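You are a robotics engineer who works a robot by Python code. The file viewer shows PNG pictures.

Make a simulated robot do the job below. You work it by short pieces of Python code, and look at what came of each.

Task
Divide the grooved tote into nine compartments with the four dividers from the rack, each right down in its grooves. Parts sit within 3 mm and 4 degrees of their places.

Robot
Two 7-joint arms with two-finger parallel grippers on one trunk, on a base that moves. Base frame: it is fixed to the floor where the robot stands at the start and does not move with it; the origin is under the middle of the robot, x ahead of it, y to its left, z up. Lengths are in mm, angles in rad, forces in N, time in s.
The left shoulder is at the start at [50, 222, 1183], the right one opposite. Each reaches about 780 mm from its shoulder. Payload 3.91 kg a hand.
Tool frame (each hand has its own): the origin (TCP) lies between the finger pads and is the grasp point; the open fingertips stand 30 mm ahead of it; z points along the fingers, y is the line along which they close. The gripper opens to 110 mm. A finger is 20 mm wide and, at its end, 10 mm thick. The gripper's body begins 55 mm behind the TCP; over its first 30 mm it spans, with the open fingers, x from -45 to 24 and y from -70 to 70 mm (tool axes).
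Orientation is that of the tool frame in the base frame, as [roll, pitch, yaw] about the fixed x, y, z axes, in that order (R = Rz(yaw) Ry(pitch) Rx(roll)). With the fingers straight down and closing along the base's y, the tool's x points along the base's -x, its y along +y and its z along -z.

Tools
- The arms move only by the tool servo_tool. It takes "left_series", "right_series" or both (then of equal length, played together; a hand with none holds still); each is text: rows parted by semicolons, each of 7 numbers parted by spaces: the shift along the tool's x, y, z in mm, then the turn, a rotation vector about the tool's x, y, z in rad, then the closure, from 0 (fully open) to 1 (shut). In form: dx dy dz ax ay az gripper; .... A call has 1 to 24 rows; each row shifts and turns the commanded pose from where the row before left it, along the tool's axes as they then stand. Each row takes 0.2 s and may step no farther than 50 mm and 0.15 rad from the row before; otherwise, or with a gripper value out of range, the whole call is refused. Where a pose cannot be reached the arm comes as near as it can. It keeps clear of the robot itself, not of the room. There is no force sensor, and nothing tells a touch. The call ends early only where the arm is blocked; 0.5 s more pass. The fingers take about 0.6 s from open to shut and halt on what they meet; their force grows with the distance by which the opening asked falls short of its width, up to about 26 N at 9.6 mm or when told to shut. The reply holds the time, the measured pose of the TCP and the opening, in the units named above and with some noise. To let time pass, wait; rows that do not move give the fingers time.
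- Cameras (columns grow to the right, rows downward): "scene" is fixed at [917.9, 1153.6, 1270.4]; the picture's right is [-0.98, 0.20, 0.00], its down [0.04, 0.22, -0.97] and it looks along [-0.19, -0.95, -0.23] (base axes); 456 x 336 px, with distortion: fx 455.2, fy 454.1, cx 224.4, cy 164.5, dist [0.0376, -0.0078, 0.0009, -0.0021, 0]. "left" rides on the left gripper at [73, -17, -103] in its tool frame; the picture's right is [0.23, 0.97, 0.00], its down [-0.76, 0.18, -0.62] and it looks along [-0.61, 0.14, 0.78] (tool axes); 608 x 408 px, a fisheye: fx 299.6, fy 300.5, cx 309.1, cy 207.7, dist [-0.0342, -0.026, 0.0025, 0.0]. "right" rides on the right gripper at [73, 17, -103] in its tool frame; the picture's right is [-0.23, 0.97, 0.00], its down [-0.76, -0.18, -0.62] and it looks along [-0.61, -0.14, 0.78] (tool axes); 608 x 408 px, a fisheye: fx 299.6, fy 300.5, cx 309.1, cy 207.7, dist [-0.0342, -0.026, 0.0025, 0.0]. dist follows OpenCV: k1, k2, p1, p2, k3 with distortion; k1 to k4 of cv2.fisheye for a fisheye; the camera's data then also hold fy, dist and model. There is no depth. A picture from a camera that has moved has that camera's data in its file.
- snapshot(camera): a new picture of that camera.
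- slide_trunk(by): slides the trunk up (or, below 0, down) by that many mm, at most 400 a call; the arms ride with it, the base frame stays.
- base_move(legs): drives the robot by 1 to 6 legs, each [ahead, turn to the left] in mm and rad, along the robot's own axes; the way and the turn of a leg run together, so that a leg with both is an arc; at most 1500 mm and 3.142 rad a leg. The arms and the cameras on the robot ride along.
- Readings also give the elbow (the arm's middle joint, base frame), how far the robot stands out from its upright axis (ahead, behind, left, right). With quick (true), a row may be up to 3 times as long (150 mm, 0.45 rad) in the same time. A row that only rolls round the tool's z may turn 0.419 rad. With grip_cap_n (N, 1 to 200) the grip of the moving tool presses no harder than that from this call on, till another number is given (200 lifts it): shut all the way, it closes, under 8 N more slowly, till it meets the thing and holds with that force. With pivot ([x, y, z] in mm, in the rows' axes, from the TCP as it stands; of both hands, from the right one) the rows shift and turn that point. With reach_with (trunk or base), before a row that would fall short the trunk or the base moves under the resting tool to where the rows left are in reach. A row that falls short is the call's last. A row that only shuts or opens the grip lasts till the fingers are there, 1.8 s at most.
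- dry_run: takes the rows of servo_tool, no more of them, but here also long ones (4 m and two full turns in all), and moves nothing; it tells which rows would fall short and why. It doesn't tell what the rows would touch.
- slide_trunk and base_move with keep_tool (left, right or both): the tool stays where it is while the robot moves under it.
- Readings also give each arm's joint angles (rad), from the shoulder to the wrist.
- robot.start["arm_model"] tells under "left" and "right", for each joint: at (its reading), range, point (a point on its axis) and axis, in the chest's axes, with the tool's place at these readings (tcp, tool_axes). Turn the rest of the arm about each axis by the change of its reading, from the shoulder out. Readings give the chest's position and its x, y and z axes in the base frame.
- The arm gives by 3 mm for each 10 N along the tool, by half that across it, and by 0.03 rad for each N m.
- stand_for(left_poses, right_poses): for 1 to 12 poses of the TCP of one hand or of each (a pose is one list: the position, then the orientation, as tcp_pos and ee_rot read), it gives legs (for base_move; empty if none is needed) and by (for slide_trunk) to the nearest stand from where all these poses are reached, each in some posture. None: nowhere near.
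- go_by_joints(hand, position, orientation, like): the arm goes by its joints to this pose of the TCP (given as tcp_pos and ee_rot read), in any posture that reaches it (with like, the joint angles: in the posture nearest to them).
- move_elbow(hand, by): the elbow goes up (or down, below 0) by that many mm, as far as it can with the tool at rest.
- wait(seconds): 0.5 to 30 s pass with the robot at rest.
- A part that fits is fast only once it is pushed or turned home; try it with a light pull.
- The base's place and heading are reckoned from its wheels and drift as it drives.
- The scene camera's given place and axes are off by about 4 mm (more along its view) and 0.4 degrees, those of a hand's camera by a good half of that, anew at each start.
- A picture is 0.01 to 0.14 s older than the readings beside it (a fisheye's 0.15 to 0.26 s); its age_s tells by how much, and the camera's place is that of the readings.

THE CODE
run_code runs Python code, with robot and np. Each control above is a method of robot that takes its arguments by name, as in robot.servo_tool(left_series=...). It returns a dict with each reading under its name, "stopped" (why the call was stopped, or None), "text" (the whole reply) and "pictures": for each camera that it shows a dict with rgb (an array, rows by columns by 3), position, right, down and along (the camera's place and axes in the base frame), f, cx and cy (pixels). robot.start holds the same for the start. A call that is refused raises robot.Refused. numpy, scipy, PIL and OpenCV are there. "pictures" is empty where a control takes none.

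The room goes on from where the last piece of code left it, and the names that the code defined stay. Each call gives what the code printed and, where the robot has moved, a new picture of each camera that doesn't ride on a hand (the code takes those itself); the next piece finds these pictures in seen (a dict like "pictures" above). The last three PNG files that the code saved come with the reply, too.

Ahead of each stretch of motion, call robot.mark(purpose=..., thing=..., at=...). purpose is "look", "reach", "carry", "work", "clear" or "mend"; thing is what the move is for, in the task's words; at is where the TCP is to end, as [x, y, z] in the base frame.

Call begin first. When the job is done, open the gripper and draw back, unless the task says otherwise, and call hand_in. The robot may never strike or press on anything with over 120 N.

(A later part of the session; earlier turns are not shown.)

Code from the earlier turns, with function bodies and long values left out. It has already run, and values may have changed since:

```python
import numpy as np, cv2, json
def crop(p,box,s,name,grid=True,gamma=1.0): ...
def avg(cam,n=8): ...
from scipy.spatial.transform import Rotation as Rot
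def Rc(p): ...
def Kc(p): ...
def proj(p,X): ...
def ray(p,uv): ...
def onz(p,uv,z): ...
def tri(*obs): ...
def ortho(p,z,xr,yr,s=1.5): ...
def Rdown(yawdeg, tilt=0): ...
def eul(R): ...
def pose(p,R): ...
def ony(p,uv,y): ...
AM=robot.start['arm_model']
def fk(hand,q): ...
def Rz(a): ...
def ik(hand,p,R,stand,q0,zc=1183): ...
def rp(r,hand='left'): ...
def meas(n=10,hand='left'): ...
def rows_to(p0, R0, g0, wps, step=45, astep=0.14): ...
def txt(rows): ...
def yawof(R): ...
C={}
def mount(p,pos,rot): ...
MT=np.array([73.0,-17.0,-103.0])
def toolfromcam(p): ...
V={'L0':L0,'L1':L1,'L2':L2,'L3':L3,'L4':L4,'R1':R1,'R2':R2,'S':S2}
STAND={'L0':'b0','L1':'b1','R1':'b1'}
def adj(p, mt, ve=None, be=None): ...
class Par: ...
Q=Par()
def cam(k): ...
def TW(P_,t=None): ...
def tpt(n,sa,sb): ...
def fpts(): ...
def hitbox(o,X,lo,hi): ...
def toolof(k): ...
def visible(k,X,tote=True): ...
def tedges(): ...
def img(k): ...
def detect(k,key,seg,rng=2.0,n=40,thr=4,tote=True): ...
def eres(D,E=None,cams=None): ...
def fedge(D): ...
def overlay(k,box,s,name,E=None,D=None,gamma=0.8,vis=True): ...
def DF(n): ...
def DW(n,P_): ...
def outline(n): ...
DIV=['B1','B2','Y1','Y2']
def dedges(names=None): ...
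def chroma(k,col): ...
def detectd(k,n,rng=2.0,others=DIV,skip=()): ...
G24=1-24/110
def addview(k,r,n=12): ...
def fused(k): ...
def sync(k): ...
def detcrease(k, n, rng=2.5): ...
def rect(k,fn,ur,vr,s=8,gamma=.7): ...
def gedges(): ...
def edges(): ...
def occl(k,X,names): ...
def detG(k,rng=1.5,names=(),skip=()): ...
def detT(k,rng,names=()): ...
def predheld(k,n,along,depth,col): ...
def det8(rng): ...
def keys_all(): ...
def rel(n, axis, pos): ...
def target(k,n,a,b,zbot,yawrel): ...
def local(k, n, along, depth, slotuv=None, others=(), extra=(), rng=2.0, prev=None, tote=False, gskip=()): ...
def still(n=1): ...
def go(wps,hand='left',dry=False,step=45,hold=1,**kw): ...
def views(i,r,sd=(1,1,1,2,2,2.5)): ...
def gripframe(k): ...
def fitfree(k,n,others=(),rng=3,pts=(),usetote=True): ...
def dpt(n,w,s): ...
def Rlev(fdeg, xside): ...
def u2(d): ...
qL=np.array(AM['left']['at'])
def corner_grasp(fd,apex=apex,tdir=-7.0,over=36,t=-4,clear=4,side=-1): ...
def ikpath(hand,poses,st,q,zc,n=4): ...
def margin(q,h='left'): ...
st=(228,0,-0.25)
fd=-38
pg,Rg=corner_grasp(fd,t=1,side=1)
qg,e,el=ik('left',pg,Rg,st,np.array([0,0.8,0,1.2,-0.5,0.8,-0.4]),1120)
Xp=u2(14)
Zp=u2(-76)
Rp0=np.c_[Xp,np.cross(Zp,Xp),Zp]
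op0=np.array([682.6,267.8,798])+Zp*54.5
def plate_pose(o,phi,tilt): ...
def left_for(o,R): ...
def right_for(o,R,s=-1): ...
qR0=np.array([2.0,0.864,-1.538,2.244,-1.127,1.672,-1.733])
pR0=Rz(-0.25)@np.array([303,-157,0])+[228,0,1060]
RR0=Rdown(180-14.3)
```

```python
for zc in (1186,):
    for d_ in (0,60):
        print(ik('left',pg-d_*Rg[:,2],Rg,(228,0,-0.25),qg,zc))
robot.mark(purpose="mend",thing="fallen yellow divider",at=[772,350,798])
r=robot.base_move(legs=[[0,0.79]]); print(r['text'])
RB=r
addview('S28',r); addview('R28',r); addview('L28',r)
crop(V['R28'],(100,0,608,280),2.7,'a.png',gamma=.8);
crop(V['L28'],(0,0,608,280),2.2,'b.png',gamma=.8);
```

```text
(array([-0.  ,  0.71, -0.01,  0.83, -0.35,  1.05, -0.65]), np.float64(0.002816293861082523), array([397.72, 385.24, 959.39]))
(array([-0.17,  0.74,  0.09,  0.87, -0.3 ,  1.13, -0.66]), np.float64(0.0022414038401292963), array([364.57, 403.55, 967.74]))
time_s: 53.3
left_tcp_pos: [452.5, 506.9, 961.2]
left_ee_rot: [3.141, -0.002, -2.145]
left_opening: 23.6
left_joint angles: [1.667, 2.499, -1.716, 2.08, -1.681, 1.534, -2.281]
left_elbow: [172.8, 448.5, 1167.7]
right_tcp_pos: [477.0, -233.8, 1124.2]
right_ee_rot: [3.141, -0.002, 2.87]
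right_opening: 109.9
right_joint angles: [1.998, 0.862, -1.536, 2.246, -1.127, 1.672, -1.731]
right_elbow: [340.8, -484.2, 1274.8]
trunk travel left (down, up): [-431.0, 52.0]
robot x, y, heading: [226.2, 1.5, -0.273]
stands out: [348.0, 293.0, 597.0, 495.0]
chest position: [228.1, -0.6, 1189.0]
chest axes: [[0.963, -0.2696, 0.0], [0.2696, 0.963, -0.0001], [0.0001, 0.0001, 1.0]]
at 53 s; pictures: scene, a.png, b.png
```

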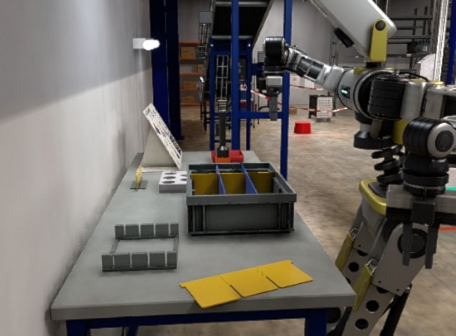

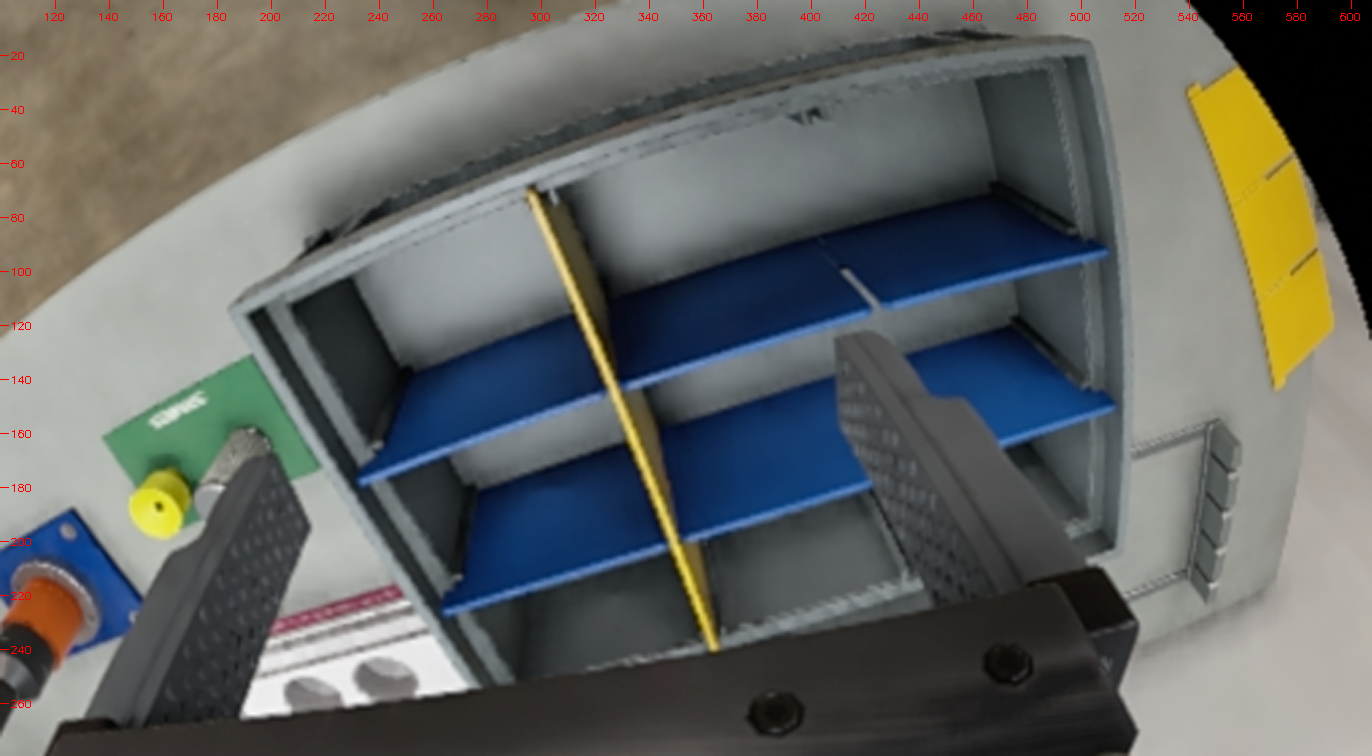

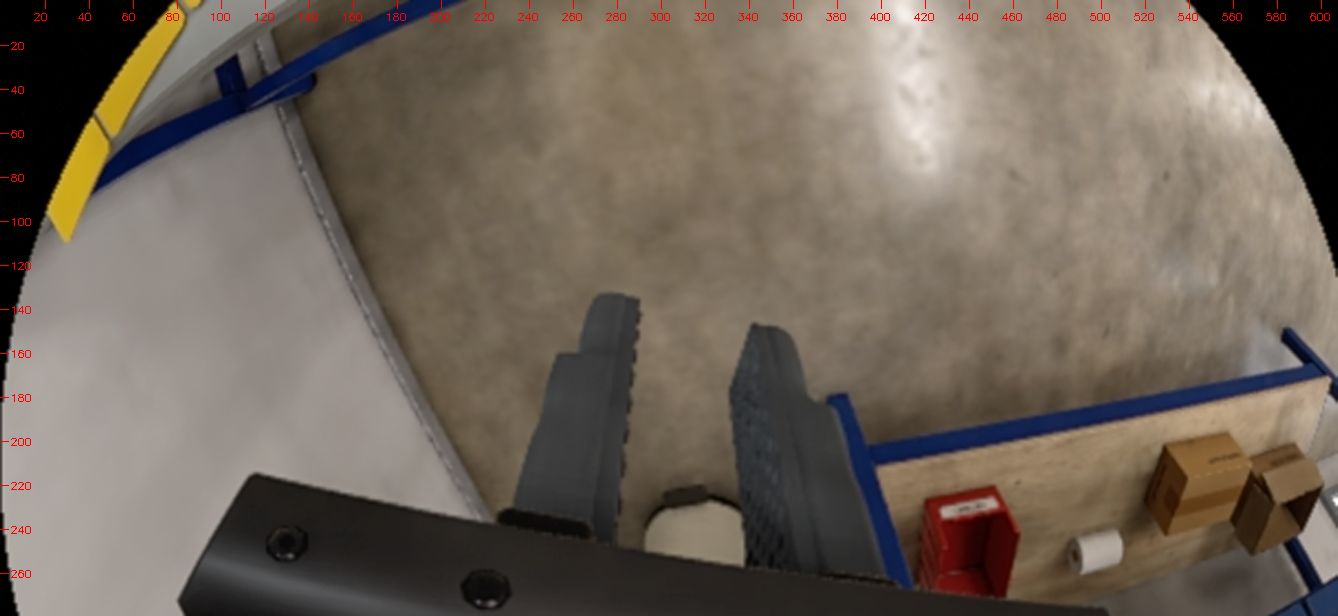

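```python
st=(228.1,-0.6,-0.273)
ppre=pg-80*Rg[:,2]+u2(83)*15+[0,0,25]
qpre,e,el=ik('left',ppre,Rg,st,np.array([0.0,0.8,-0.1,0.9,-0.35,1.1,-0.65]),1189); print(ppre,qpre,e,el)
q0=np.array(RB['left_joint angles']); Bz=Rz(st[2]); c0=np.array([228.1,-0.6,1189])
for f in np.linspace(0,1,9):
    p,R,pts=fk('left',q0*(1-f)+qpre*f); P_=Bz@p+c0; R=Bz@R
    print(round(f,2),'tip',(P_+30*R[:,2]).round(),'cam',(P_+R@MT).round(),'wrist',(Bz@pts[5]+c0).round(),'elbow',(Bz@pts[3]+c0).round())
print('other bench',onz(cam('L28'),[(380,178),(590,148)],0),tri((cam('L28'),(380,178.5)),(cam('L27'),(538,92))))
```

```text
[711.28 414.24 823.  ] [-0.32  0.83  0.13  0.92 -0.18  1.16 -0.66] 0.001181239958285984 [354.06 423.8  992.71]
0.0 tip [454. 507. 931.] cam [ 429.  436. 1064.] wrist [ 454.  507. 1151.] elbow [ 172.  448. 1164.]
0.12 tip [518. 521. 982.] cam [ 500.  446. 1114.] wrist [ 513.  519. 1202.] elbow [ 228.  476. 1218.]
0.25 tip [ 596.  489. 1008.] cam [ 584.  426. 1146.] wrist [ 584.  508. 1226.] elbow [ 297.  490. 1245.]
0.38 tip [ 668.  425. 1008.] cam [ 663.  390. 1156.] wrist [ 653.  486. 1218.] elbow [ 365.  492. 1241.]
0.5 tip [719. 350. 992.] cam [ 731.  360. 1144.] wrist [ 706.  467. 1178.] elbow [ 419.  486. 1208.]
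0.62 tip [752. 290. 972.] cam [ 782.  356. 1107.] wrist [ 733.  460. 1110.] elbow [ 449.  474. 1155.]
0.75 tip [774. 270. 944.] cam [ 805.  389. 1035.] wrist [ 726.  471. 1019.] elbow [ 447.  459. 1092.]
0.88 tip [777. 306. 896.] cam [778. 455. 928.] wrist [672. 498. 917.] elbow [ 414.  443. 1034.]
1.0 tip [735. 396. 823.] cam [675. 535. 806.] wrist [562. 531. 823.] elbow [354. 424. 993.]
other bench [[  371.06  1188.85     0.  ]
 [-1058.5   1385.04     0.  ]] (array([ 373.8, 1180.6,   17.6]), [array([-0.2,  0.4]), array([-0.1, -0.4])])
at 53 s; pictures: none, as the robot has not moved
```

```python
ppre=pg-80*Rg[:,2]+u2(83)*15+[0,0,45]
qpre,e,el=ik('left',ppre,Rg,st,qpre,1189); print(qpre,e)
robot.mark(purpose="mend",thing="fallen yellow divider",at=[772,350,798])
r=robot.go_by_joints(hand='left',position=[float(v) for v in ppre],orientation=[float(v) for v in eul(Rg)],like=[float(v) for v in qpre]); print(r['text'])
C['left']=(ppre,Rg,G24)
views(29,r)
crop(V['L29'],(0,0,608,300),2.3,'a.png',gamma=.8);
crop(V['S29'],(140,200,400,336),5,'b.png',gamma=.8);
```

```text
[-0.4   0.85  0.19  1.03 -0.16  1.1  -0.63] 0.0009145743640302601
time_s: 57.7
left_tcp_pos: [711.0, 414.5, 843.5]
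left_ee_rot: [1.569, 0.005, 0.912]
left_opening: 23.6
left_joint angles: [-0.401, 0.857, 0.178, 1.03, -0.14, 1.101, -0.641]
left_elbow: [341.4, 435.0, 1008.0]
right_tcp_pos: [477.1, -233.7, 1124.1]
right_ee_rot: [3.141, -0.002, 2.87]
right_opening: 109.9
right_joint angles: [2.002, 0.862, -1.541, 2.244, -1.126, 1.67, -1.733]
right_elbow: [340.5, -483.3, 1276.8]
trunk travel left (down, up): [-431.0, 52.0]
robot x, y, heading: [226.3, 1.4, -0.273]
stands out: [385.0, 293.0, 667.0, 495.0]
chest position: [228.1, -0.6, 1188.7]
chest axes: [[0.9631, -0.2693, -0.0001], [0.2693, 0.9631, 0.0], [0.0001, 0.0, 1.0]]
tcp [710.52 414.19 843.65] 52.26655953611375
at 58 s; pictures: scene, a.png, b.png
```

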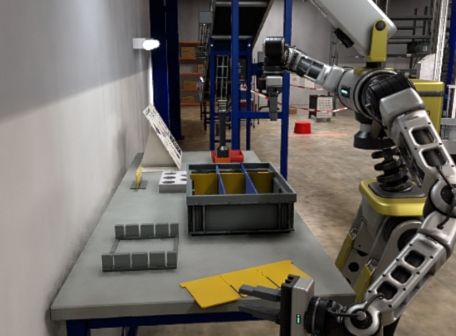

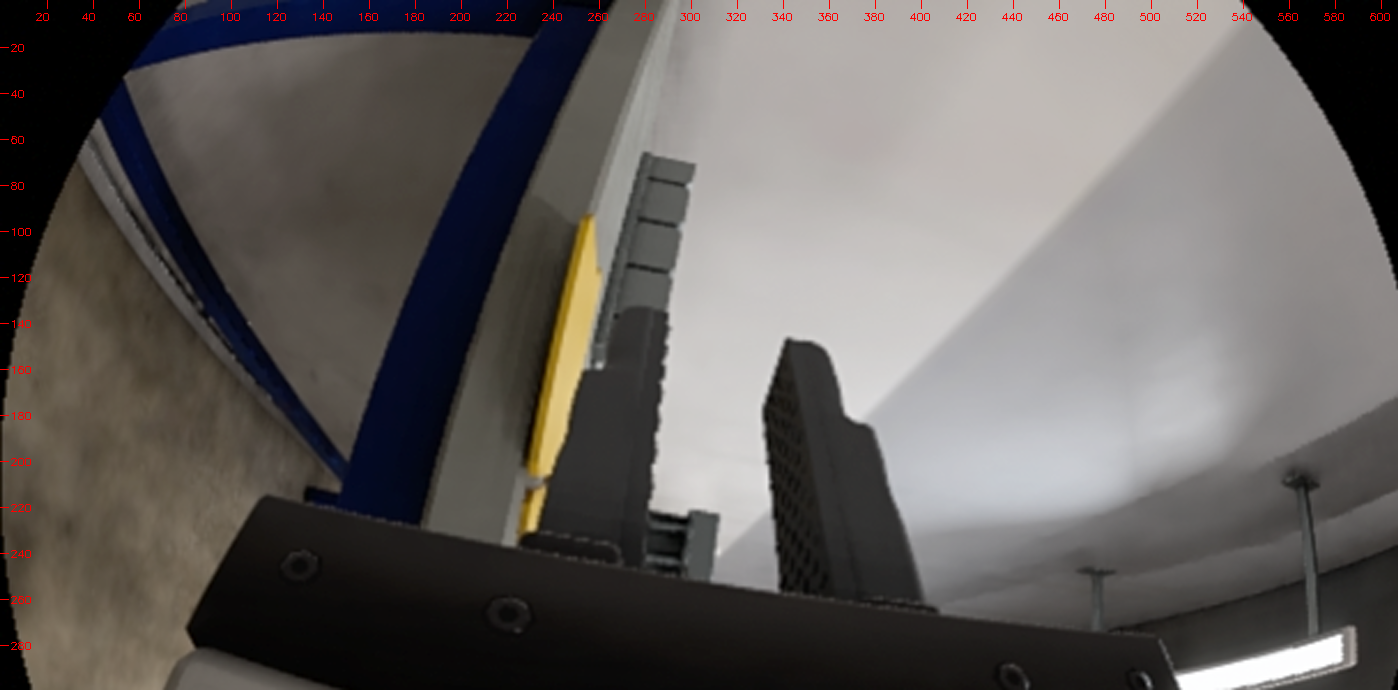

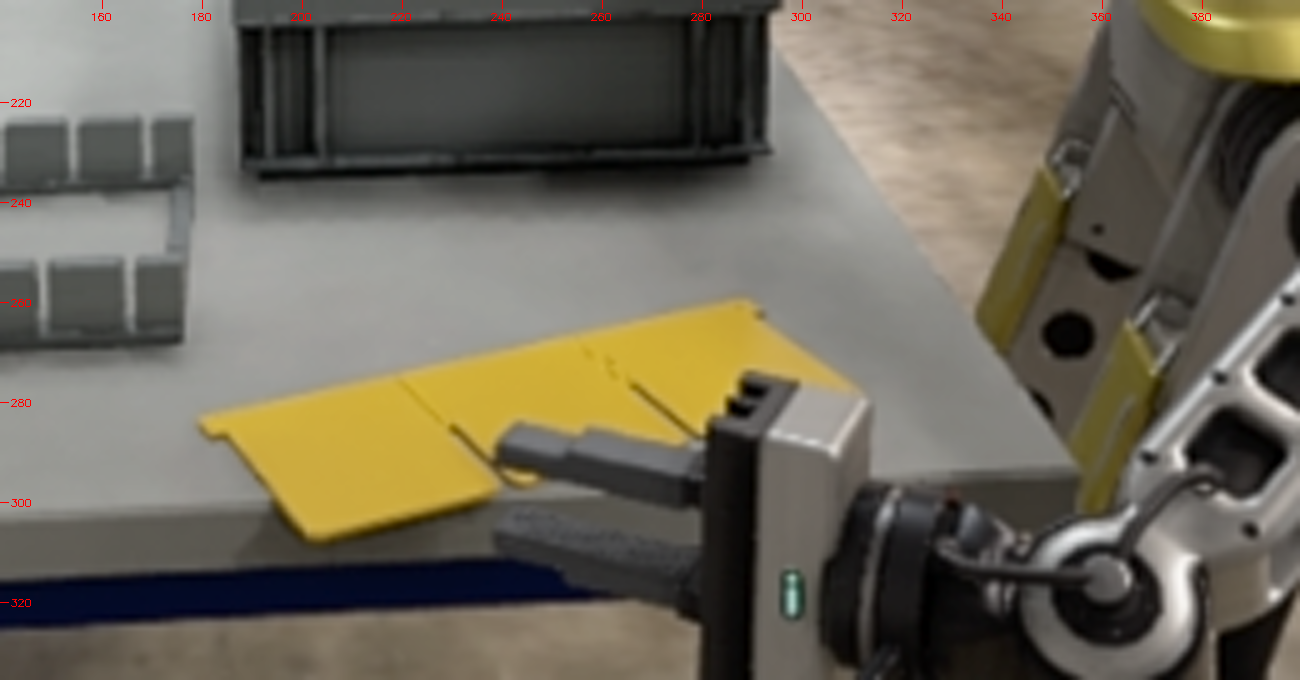

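```python
Q.add('Y1',[*op0,14,1570.8,0],[3,3,1.0,1,.3,.3])
for k in ('eL27',): Q.sd[k]=np.array([.6,.6,.6,1.1,1.1,1.1])
for rng in (3,1.5):
    Df=detectd('L27','Y1',rng,others=[])+[{**d,'w':0.4} for d in detectd('S27','Y1',min(rng,2),others=[])]
    ALLD=list(DIV)
    Q.solve(lambda:np.r_[fedge(Df),(proj(cam('L27'),DW('Y1',[[44.85,1.5,-54.5],[-44.85,1.5,-54.5]]))-[[385.2,106.5],[413.2,19.5]]).ravel()/1.5],['Y1','eL27'])
Q.show(['Y1','eL27']); print([(d['k'],d['key'][1],len(e),round(float(np.median(e)),2)) for d,e in zip(Df,eres(Df))])
Q.add('b2',np.zeros(3),[4,4,20])
for k in ('R28','R29','L28','L29'): STAND[k]='b2'
Q.sd['eL29']=np.array([.6,.6,.6,1.1,1.1,1.1]); Q.sd['eR29']=np.array([.6,.6,.6,1.1,1.1,1.1])
overlay('R29',(160,0,608,280),3,'a.png',{**tedges(),**dedges(DIV)});
overlay('L29',(200,60,320,250),5,'b.png',dedges(['Y1']),vis=False);
```

```text
Y1 [ 695.66  215.56  798.26   13.94 1570.82    0.  ] +- [0.59 0.63 0.46 0.17 0.3  0.3 ]
eL27 [ 0.28  0.09 -0.48 -0.27 -0.29 -0.06] +- [0.52 0.56 0.52 1.08 1.05 1.09]
[('L27', 'top', 30, -0.15), ('L27', 'bot', 35, -0.29), ('L27', 'r+', 4, 0.03), ('S27', 'top', 46, 0.27), ('S27', 'bot', 44, 0.23), ('S27', 'e+', 14, -0.09), ('S27', 'e-', 14, 0.34)]
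at 58 s; pictures: a.png, b.png
```

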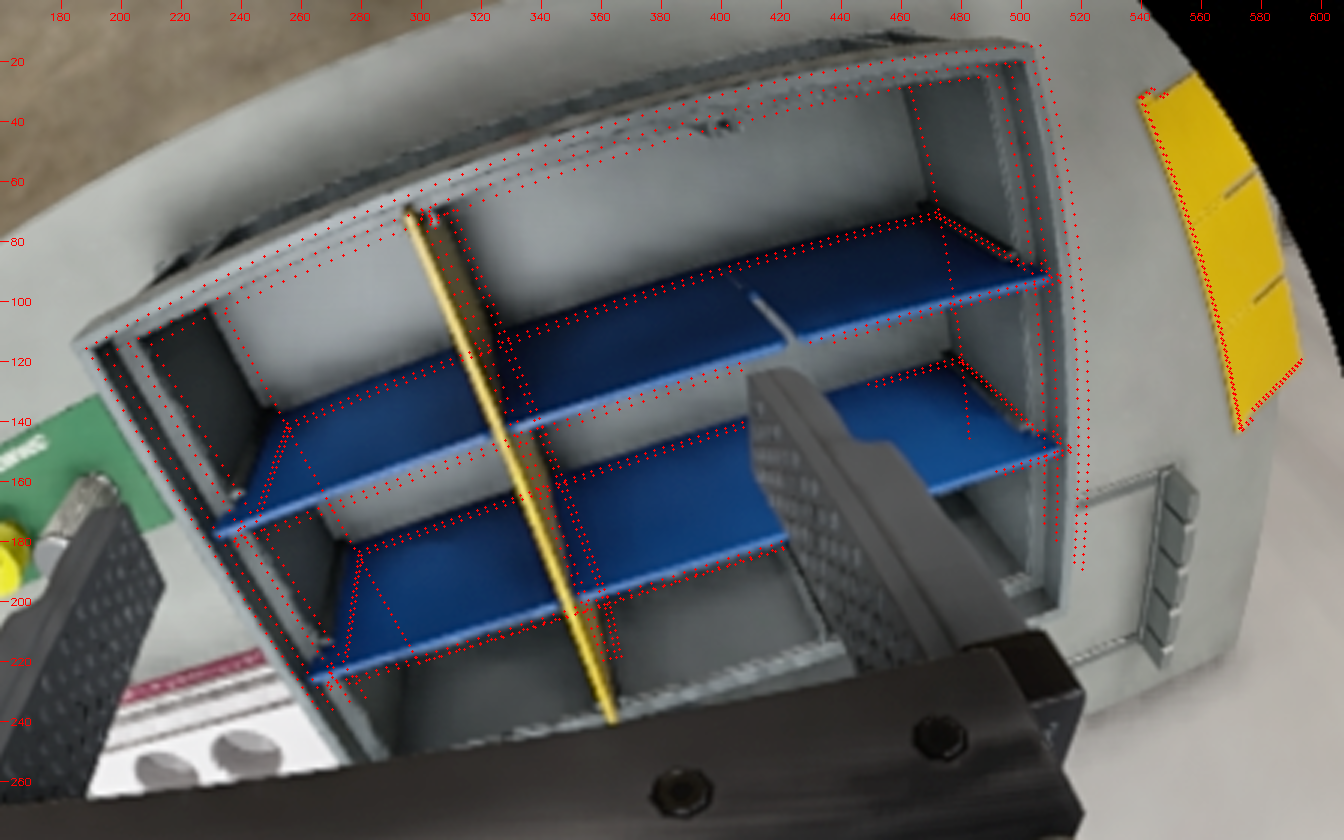

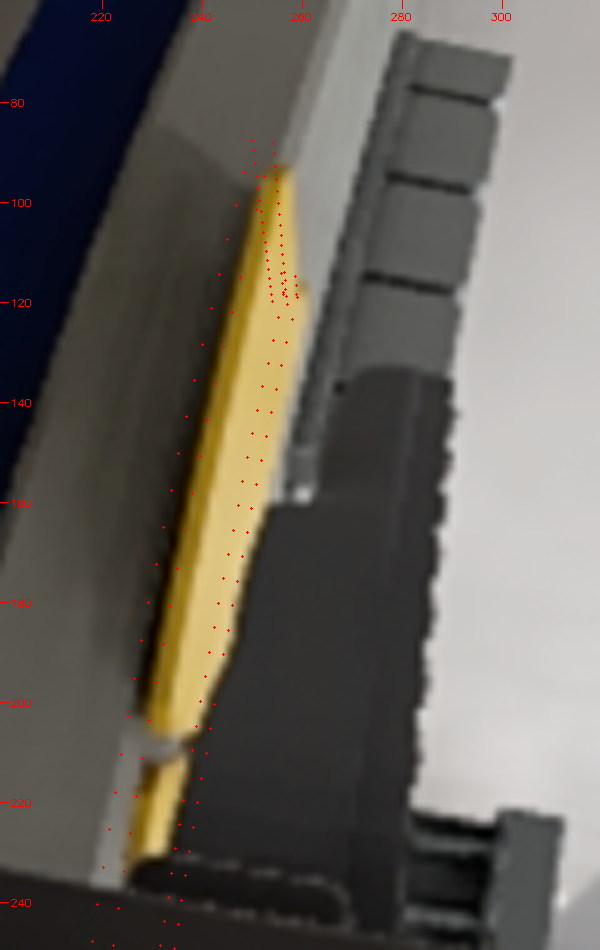

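```python
Q.v['b2'][:]=[0,0,-12]
Q.m['Y1']=Q.v['Y1'].copy(); Q.sd['Y1']=np.array([.6,.6,1.5,.17,.3,.3])
placed=['B1','B2','Y2']
for rng in (3,2,1.25):
    Db=detT('R29',rng,placed)+[d for n in placed for d in detectd('R29',n,rng,others=placed)]+detectd('R29','Y1',rng,others=[])+detectd('L29','Y1',rng+1.5,others=[])
    def f(): return np.r_[fedge(Db),(proj(cam('L29'),DW('Y1',[[44.85,0,-109.5]]))-[[229.5,208.5]]).ravel()/1.0,(proj(cam('L29'),DW('Y1',[[139.9,1.5,0]]))-[[261.3,118.5]]).ravel()/1.5]
    Q.solve(f,['b2','eR29','eL29','Y1'],loss='soft_l1')
Q.show(['b2','eR29','eL29','Y1']); print(f()[-4:]); print([(d['k'],d['key'][:2],len(e),round(float(np.median(e)),2)) for d,e in zip(Db,eres(Db))])
overlay('R29',(160,0,608,280),3,'a.png',{**tedges(),**dedges(DIV)});
overlay('L29',(200,60,320,250),5,'b.png',dedges(['Y1']),vis=False);
```

```text
b2 [-0.08 -0.64 -2.78] +- [0.61 0.81 1.39]
eR29 [ 0.13 -0.22  1.3  -0.64 -1.5  -0.48] +- [0.55 0.57 0.27 0.97 0.91 1.05]
eL29 [-0.13  0.2  -0.43  0.41  0.16 -0.01] +- [0.55 0.58 0.5  1.01 1.06 1.08]
Y1 [ 695.73  215.34  800.53   13.9  1570.82   -0.01] +- [0.52 0.57 0.54 0.16 0.3  0.3 ]
[0.25 2.25 0.13 0.29]
[('R29', ('RO', 'a'), 29, -0.33), ('R29', ('RO', 'b'), 5, -1.2), ('R29', ('RI', 'b'), 27, -0.1), ('R29', ('RI', 'a'), 25, 0.18), ('R29', ('RI', 'b'), 20, 0.44), ('R29', ('LO', 'b'), 5, -0.29), ('R29', ('LO', 'b'), 24, 0.26), ('R29', ('F', 'b'), 4, 0.39), ('R29', ('B1', 'top'), 7, -0.41), ('R29', ('B1', 'bot'), 5, -0.2), ('R29', ('B2', 'top'), 19, 0.03), ('R29', ('Y1', 'e+'), 13, 0.02), ('L29', ('Y1', 'top'), 4, -0.12), ('L29', ('Y1', 'bot'), 9, 0.22), ('L29', ('Y1', 'e+'), 14, 0.35)]
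at 58 s; pictures: a.png, b.png
```

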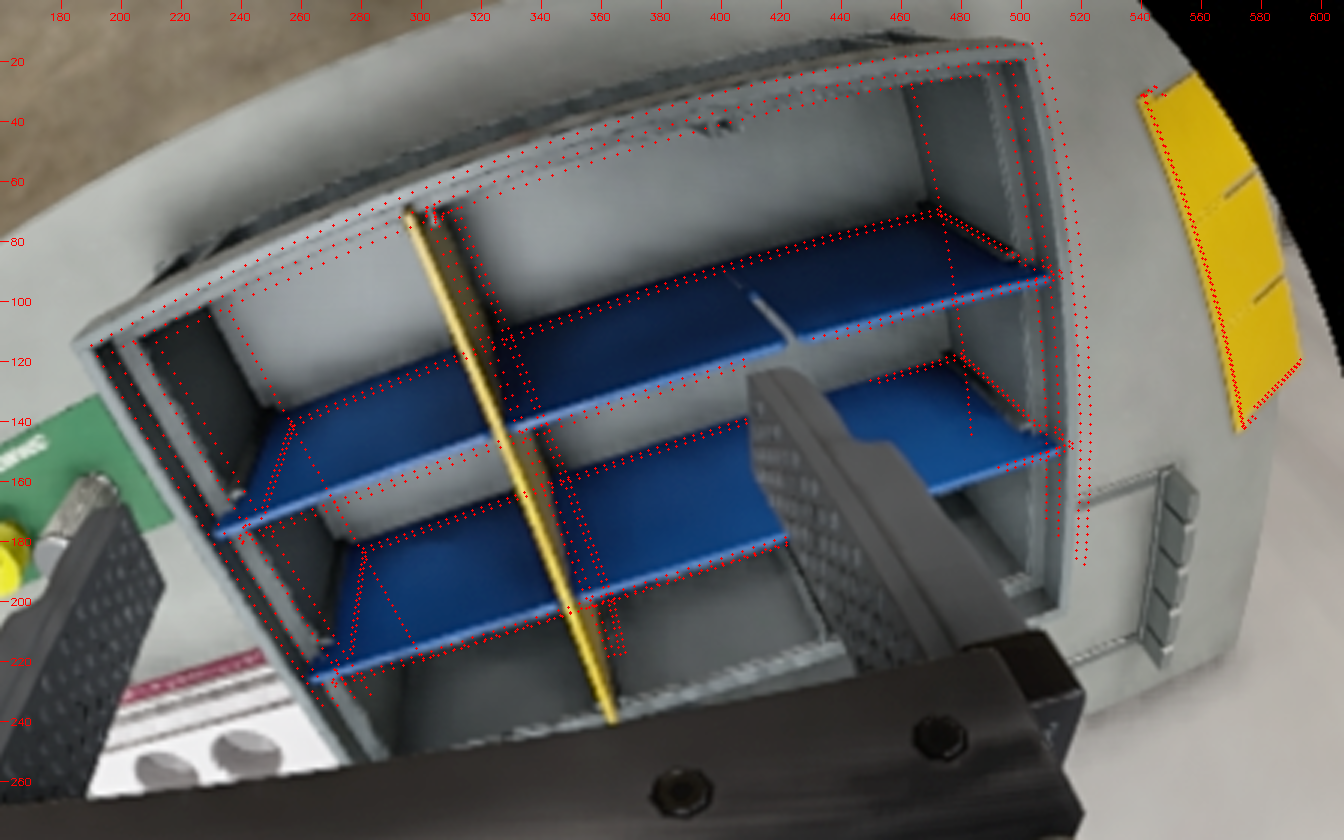

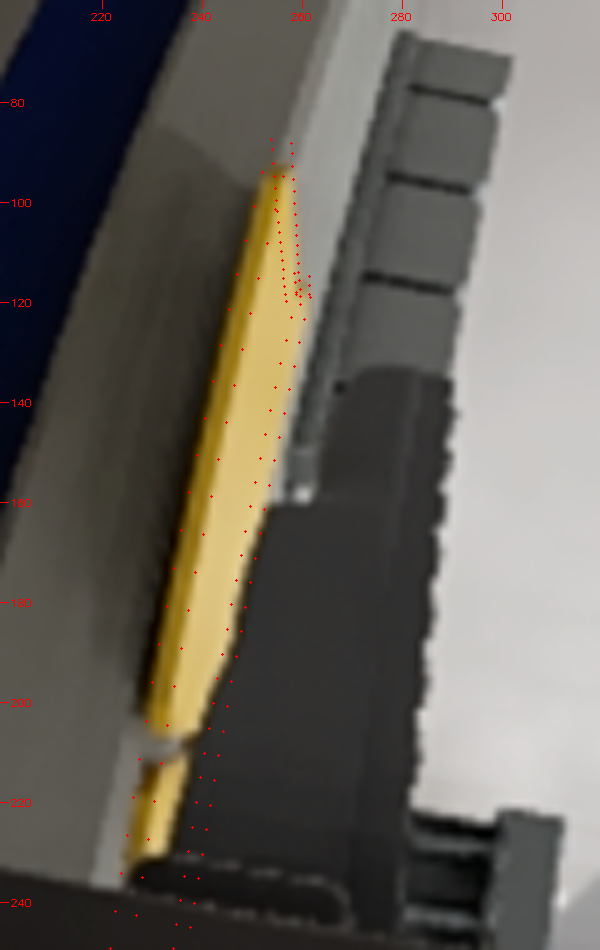

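```python
def f0():
    X=[tpt('RO',-1,-1),tpt('RO',-1,1),tpt('RO',1,1),dpt('B2','T',-1),dpt('B2','T',1),dpt('B1','T',-1),dpt('B1','T',1),dpt('Y2','T',-1),dpt('Y1','T',-1),dpt('Y1','T',1)]
    U=[(183.5,113.8),(502.2,14.5),(515.5,204.5),(230.5,178.2),(509.5,92.5),(262.8,226.5),(512.8,147.8),(295.5,68.2),(539,32),(572.5,143.5)]
    return (proj(cam('R29'),X)-U).ravel()/0.6
Q.solve(f0,['b2','eR29']); Q.show(['b2','eR29']); print(f0()*.6)
for rng in (1.5,1.25):
    Db=detT('R29',rng,placed)+[d for n in placed for d in detectd('R29',n,rng,others=placed)]+detectd('R29','Y1',rng,others=[])+detectd('L29','Y1',rng+1.5,others=[])
    Q.solve(f,['b2','eR29','eL29','Y1'],loss='soft_l1')
Q.show(['b2','eR29','eL29','Y1']); print(f()[-4:]); print([(d['k'],d['key'][:2],len(e),round(float(np.median(e)),2)) for d,e in zip(Db,eres(Db))])
overlay('R29',(160,0,608,280),3,'a.png',{**tedges(),**dedges(DIV)});
E=dedges(['Y1']); E['tab',0]=np.array([[517,354.3,797.5],[880,308.3,797.5]])
overlay('L29',(200,60,320,250),5,'b.png',E,vis=False);
```

```text
b2 [ 2.85  1.54 11.06] +- [0.88 1.04 1.94]
eR29 [ 0.06  0.03  0.19 -0.13 -0.15 -0.03] +- [0.59 0.59 0.46 1.04 1.04 1.1 ]
[-0.88 -1.17  0.98 -1.33  0.06 -0.52  1.43  0.17  0.06 -0.99  0.26  0.23 -0.09  1.41 -0.24  1.31 -0.26  0.29 -0.8   0.68]
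b2 [ 1.44  1.65 12.04] +- [0.58 0.76 1.2 ]
eR29 [ 0.52  0.48 -0.51 -0.42 -1.05 -0.16] +- [0.54 0.57 0.22 0.85 0.84 1.03]
eL29 [-0.49 -0.44 -0.52  0.97  0.83 -0.65] +- [0.54 0.58 0.48 1.   1.07 1.08]
Y1 [ 695.59  216.21  799.47   14.03 1570.76   -0.01] +- [0.49 0.49 0.5  0.16 0.3  0.3 ]
[ 0.9  -0.41 -0.21  1.7 ]
[('R29', ('RO', 'b'), 35, 0.16), ('R29', ('RO', 'a'), 4, -0.97), ('R29', ('RO', 'b'), 26, 0.1), ('R29', ('RI', 'b'), 37, -0.08), ('R29', ('RI', 'a'), 40, 0.41), ('R29', ('RI', 'b'), 28, 0.19), ('R29', ('LO', 'b'), 30, 0.04), ('R29', ('LO', 'b'), 24, -0.18), ('R29', ('F', 'b'), 14, 0.02), ('R29', ('F', 'b'), 14, -0.09), ('R29', ('B1', 'top'), 41, -0.09), ('R29', ('B1', 'bot'), 19, 0.11), ('R29', ('B1', 'r+'), 4, -0.22), ('R29', ('B1', 'r-'), 4, 0.21), ('R29', ('B2', 'top'), 55, -0.17), ('R29', ('B2', 'bot'), 8, -0.45), ('R29', ('B2', 'r+'), 3, 0.27), ('R29', ('B2', 'r-'), 4, -0.19), ('R29', ('Y2', 'top'), 33, -0.64), ('R29', ('Y2', 'bot'), 3, -0.42), ('R29', ('Y2', 'e+'), 8, -0.04), ('R29', ('Y1', 'top'), 46, 0.14), ('R29', ('Y1', 'e+'), 14, 0.25), ('L29', ('Y1', 'top'), 4, -0.16), ('L29', ('Y1', 'bot'), 9, -0.22), ('L29', ('Y1', 'e+'), 14, -0.19)]
at 58 s; pictures: a.png, b.png
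```

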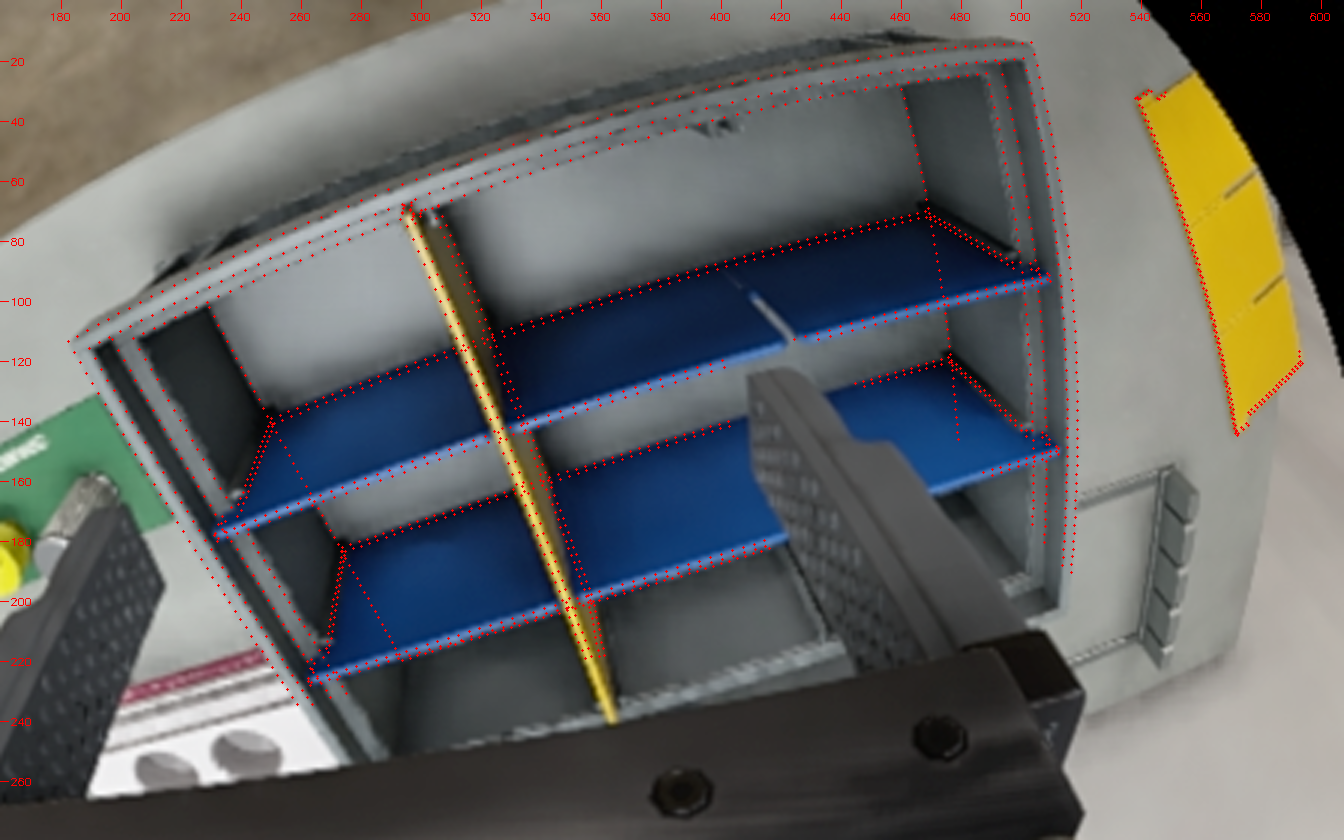

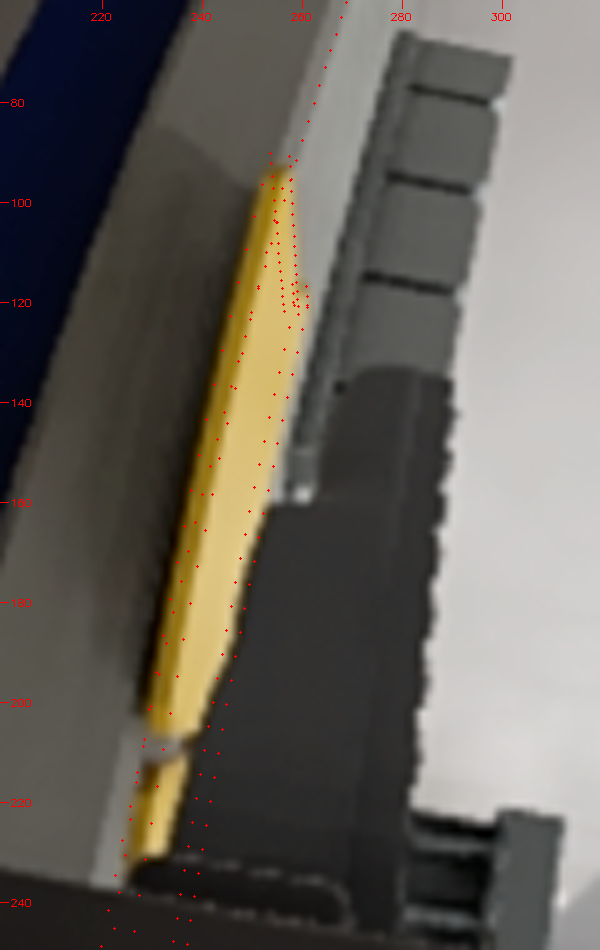

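```python
b2=Q.v['b2'].copy(); Bi=Rz(-b2[2]/1000); cc=np.array([228,0,0.])
def tonew(X): return (np.array(X,float)-cc-[b2[0],b2[1],0])@Bi.T+cc
OLD={k:Q.v[k].copy() for k in ['tote']+DIV}
t=Q.v['tote']; t[:2]=tonew([t[0],t[1],0])[:2]; t[2]-=np.degrees(b2[2]/1000); Q.m['tote']=t.copy()
for n in DIV:
    v=Q.v[n]; v[:3]=tonew(v[:3]); v[3]-=np.degrees(b2[2]/1000); Q.m[n]=v.copy()
for k in ('R28','R29','L28','L29'): STAND.pop(k)
ti=-Bi@np.array([b2[0],b2[1],0]); Q.add('b2i',[ti[0],ti[1],-b2[2]],0.01)
for i in range(28,80): STAND['S%d'%i]='b2i'
print(Q.v['tote'],Q.v['Y1'])
apx=dpt('Y1','B',1); e0,e1=tonew([[517,355.8,797.5],[880,309.8,797.5]]); td=np.degrees(np.arctan2(*(e1-e0)[1::-1])); over=(apx-e0)@u2(td+90); print(apx,td,over)
fd=-39
pg,Rg=corner_grasp(fd,apex=apx,tdir=td,over=over,t=0,clear=3.5,side=1); print(pg)
sync('L29')
ppre=pg-42*Rg[:,2]
wps=[(pg-62*Rg[:,2]+u2(td+90)*6+[0,0,8],Rg,G24,22),(ppre,Rg,G24,15)]
go(wps+[(pg,Rg,G24)],dry=True)
r=go(wps,hold=3)
views(30,r)
E=dedges(['Y1']); E['tab',0]=np.array([e0,e1])-[0,0,2]
overlay('L30',(200,30,380,260),5,'a.png',E,vis=False);
overlay('S30',(160,250,330,336),8,'b.png',E,vis=False);
```

```text
[ 608.27 -199.12   -7.34  916.58] [ 696.7   208.93  799.47   13.34 1570.76   -0.01]
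[800.28 346.07 799.47] -7.911925921732711 34.06394168686379
[773.94 343.16 799.47]
from [710.52 414.19 843.65] yaw 52.267 tilt mrad [ 790.87 -611.98]
6 every row is in reach
8 rows; stopped: None | tcp [742.2 369.9 797. ] err [ 0.9   0.31 -2.47] roterr mrad [ 3.53 -5.18 -2.12] open 23.6 q [-0.138, 0.761, 0.012, 0.85, -0.239, 1.117, -0.693] chest z 1188.7
tcp [741.64 369.56 797.37] 50.8900390420661
at 59 s; pictures: scene, a.png, b.png
```

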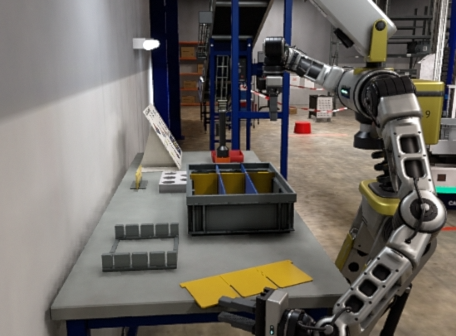

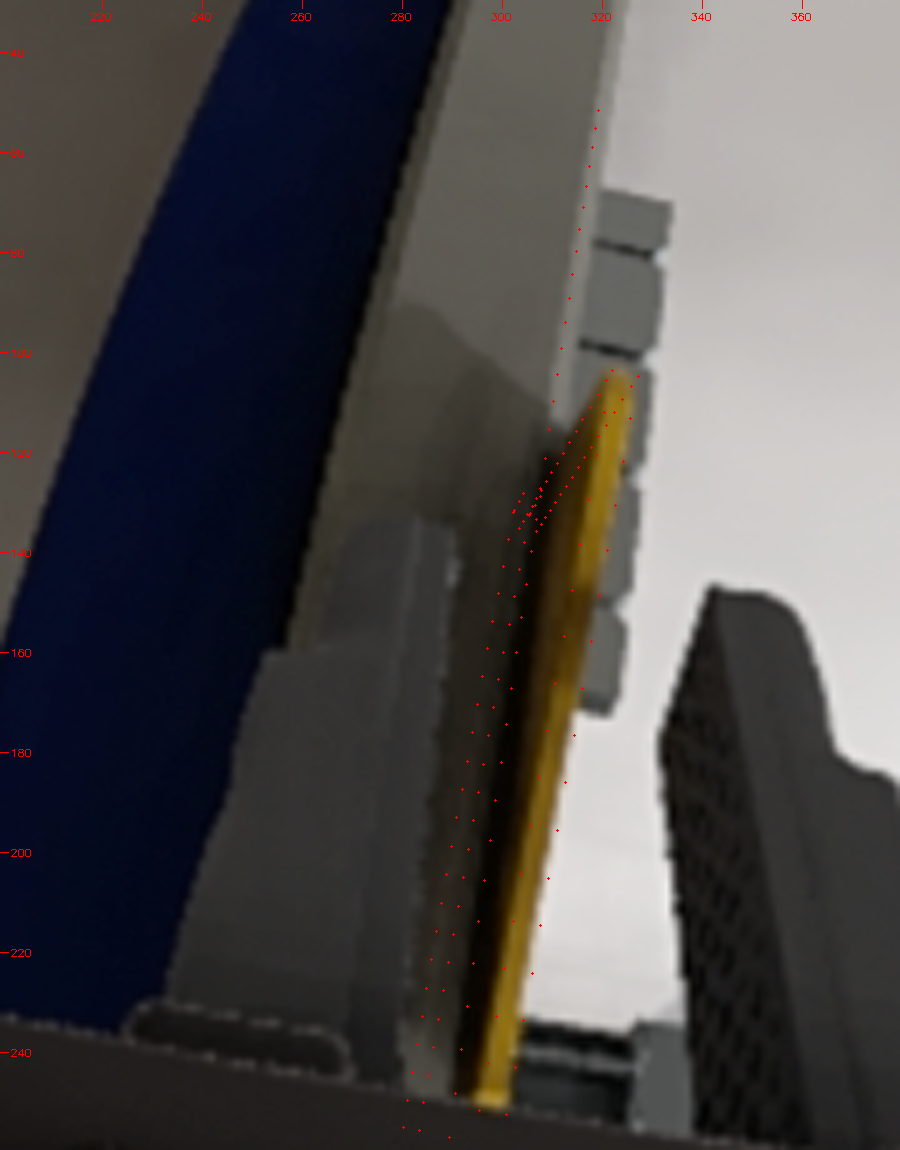

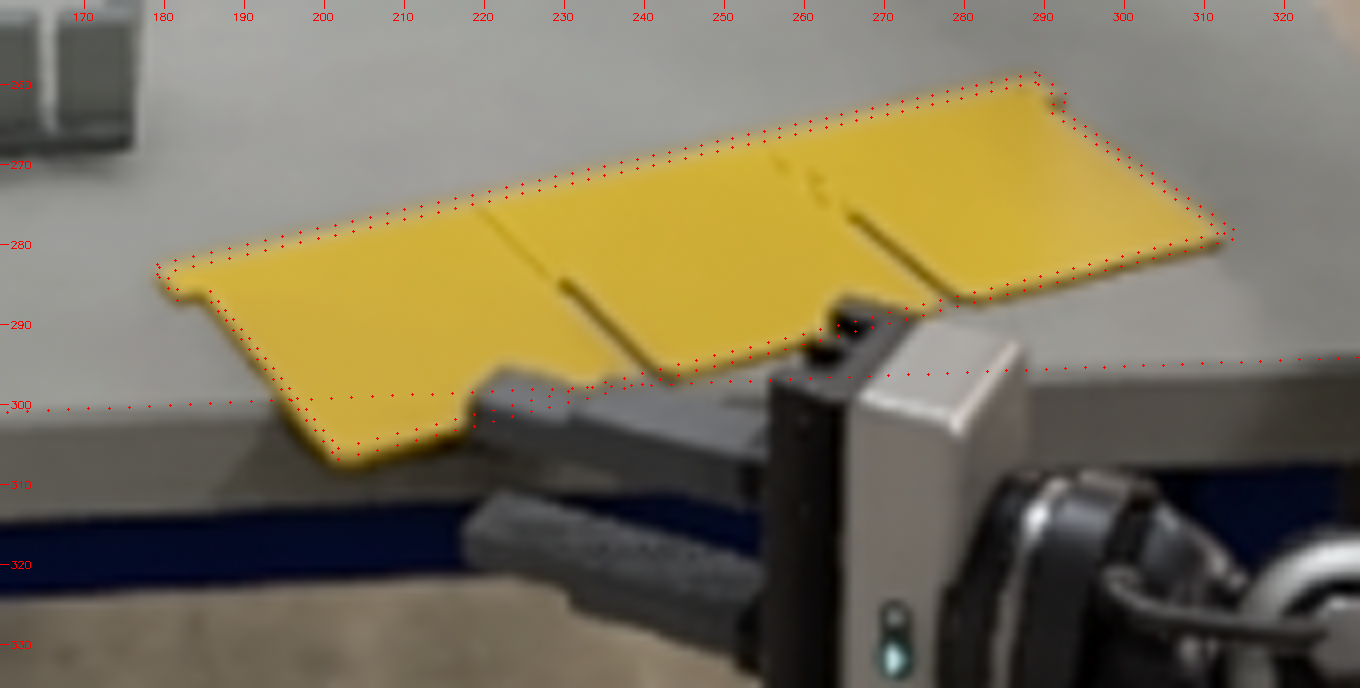

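```python
sync('L30')
pg2=pg.copy(); pg2[2]=798.4
r=go([(pg2,Rg,G24,12)],hold=2)
views(31,r)
overlay('L31',(220,30,400,260),5,'a.png',E,vis=False);
overlay('S31',(160,250,330,336),8,'b.png',E,vis=False);
```

```text
from [741.64 369.56 797.37] yaw 50.89 tilt mrad [ 775.93 -630.81]
6 rows; stopped: None | tcp [773.6 344.  798.2] err [-0.34  0.84 -0.2 ] roterr mrad [ 1.97 -3.92 -2.12] open 23.6 q [-0.023, 0.733, -0.047, 0.82, -0.279, 1.061, -0.681] chest z 1188.7
tcp [773.18 344.29 798.81] 51.00111934672941
at 61 s; pictures: scene, a.png, b.png
```

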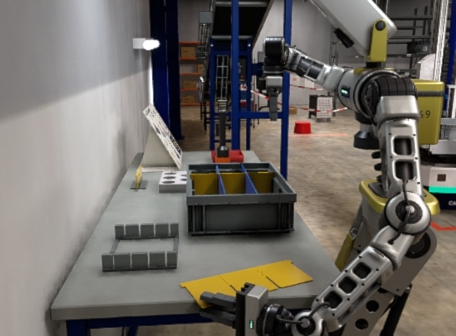

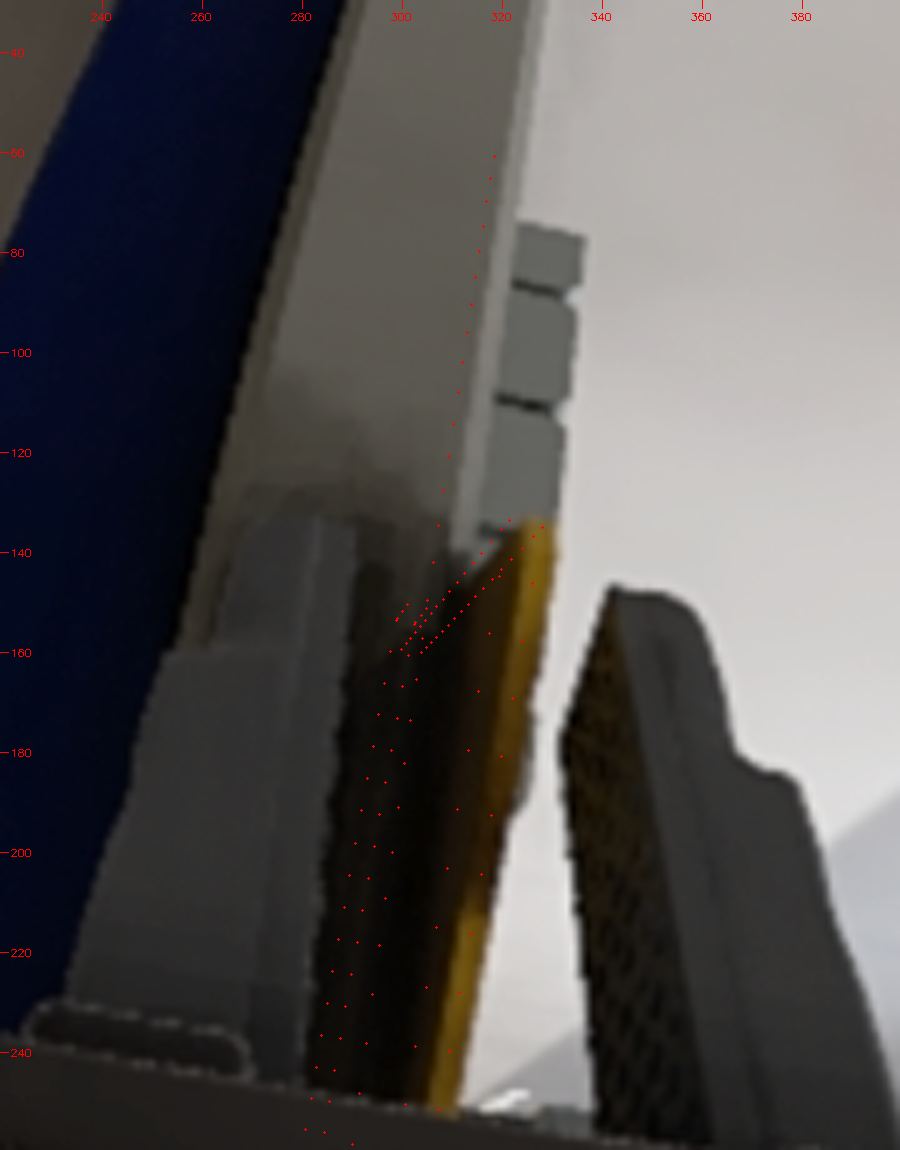

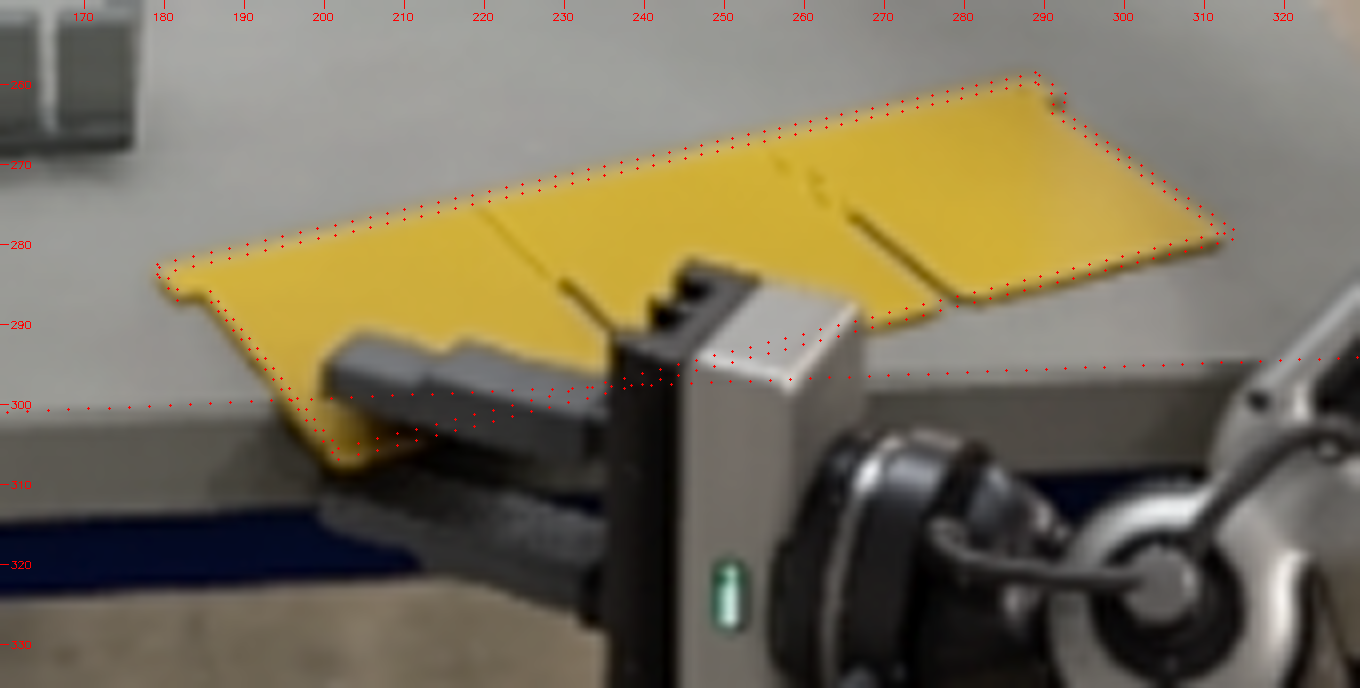

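```python
sync('L31'); p,R,g=C['left']
r=go([(p+[0,0,1.8],R,0.86),(p+[0,0,1.8],R,1.0)],hold=0)
views(32,r)
crop(V['L32'],(220,30,400,260),4,'a.png',gamma=.7);
overlay('S32',(160,250,330,336),8,'b.png',E,vis=False);
```

```text
from [773.18 344.29 798.81] yaw 51.001 tilt mrad [ 777.16 -629.31]
2 rows; stopped: None | tcp [774.7 344.2 800.8] err [ 1.52 -0.09  0.19] roterr mrad [ 1.03 -3.35 -2.15] open 2.5 q [-0.026, 0.737, -0.044, 0.831, -0.278, 1.056, -0.675] chest z 1188.7
tcp [773.71 344.21 801.24] 50.90024026726979
at 61 s; pictures: scene, a.png, b.png
```

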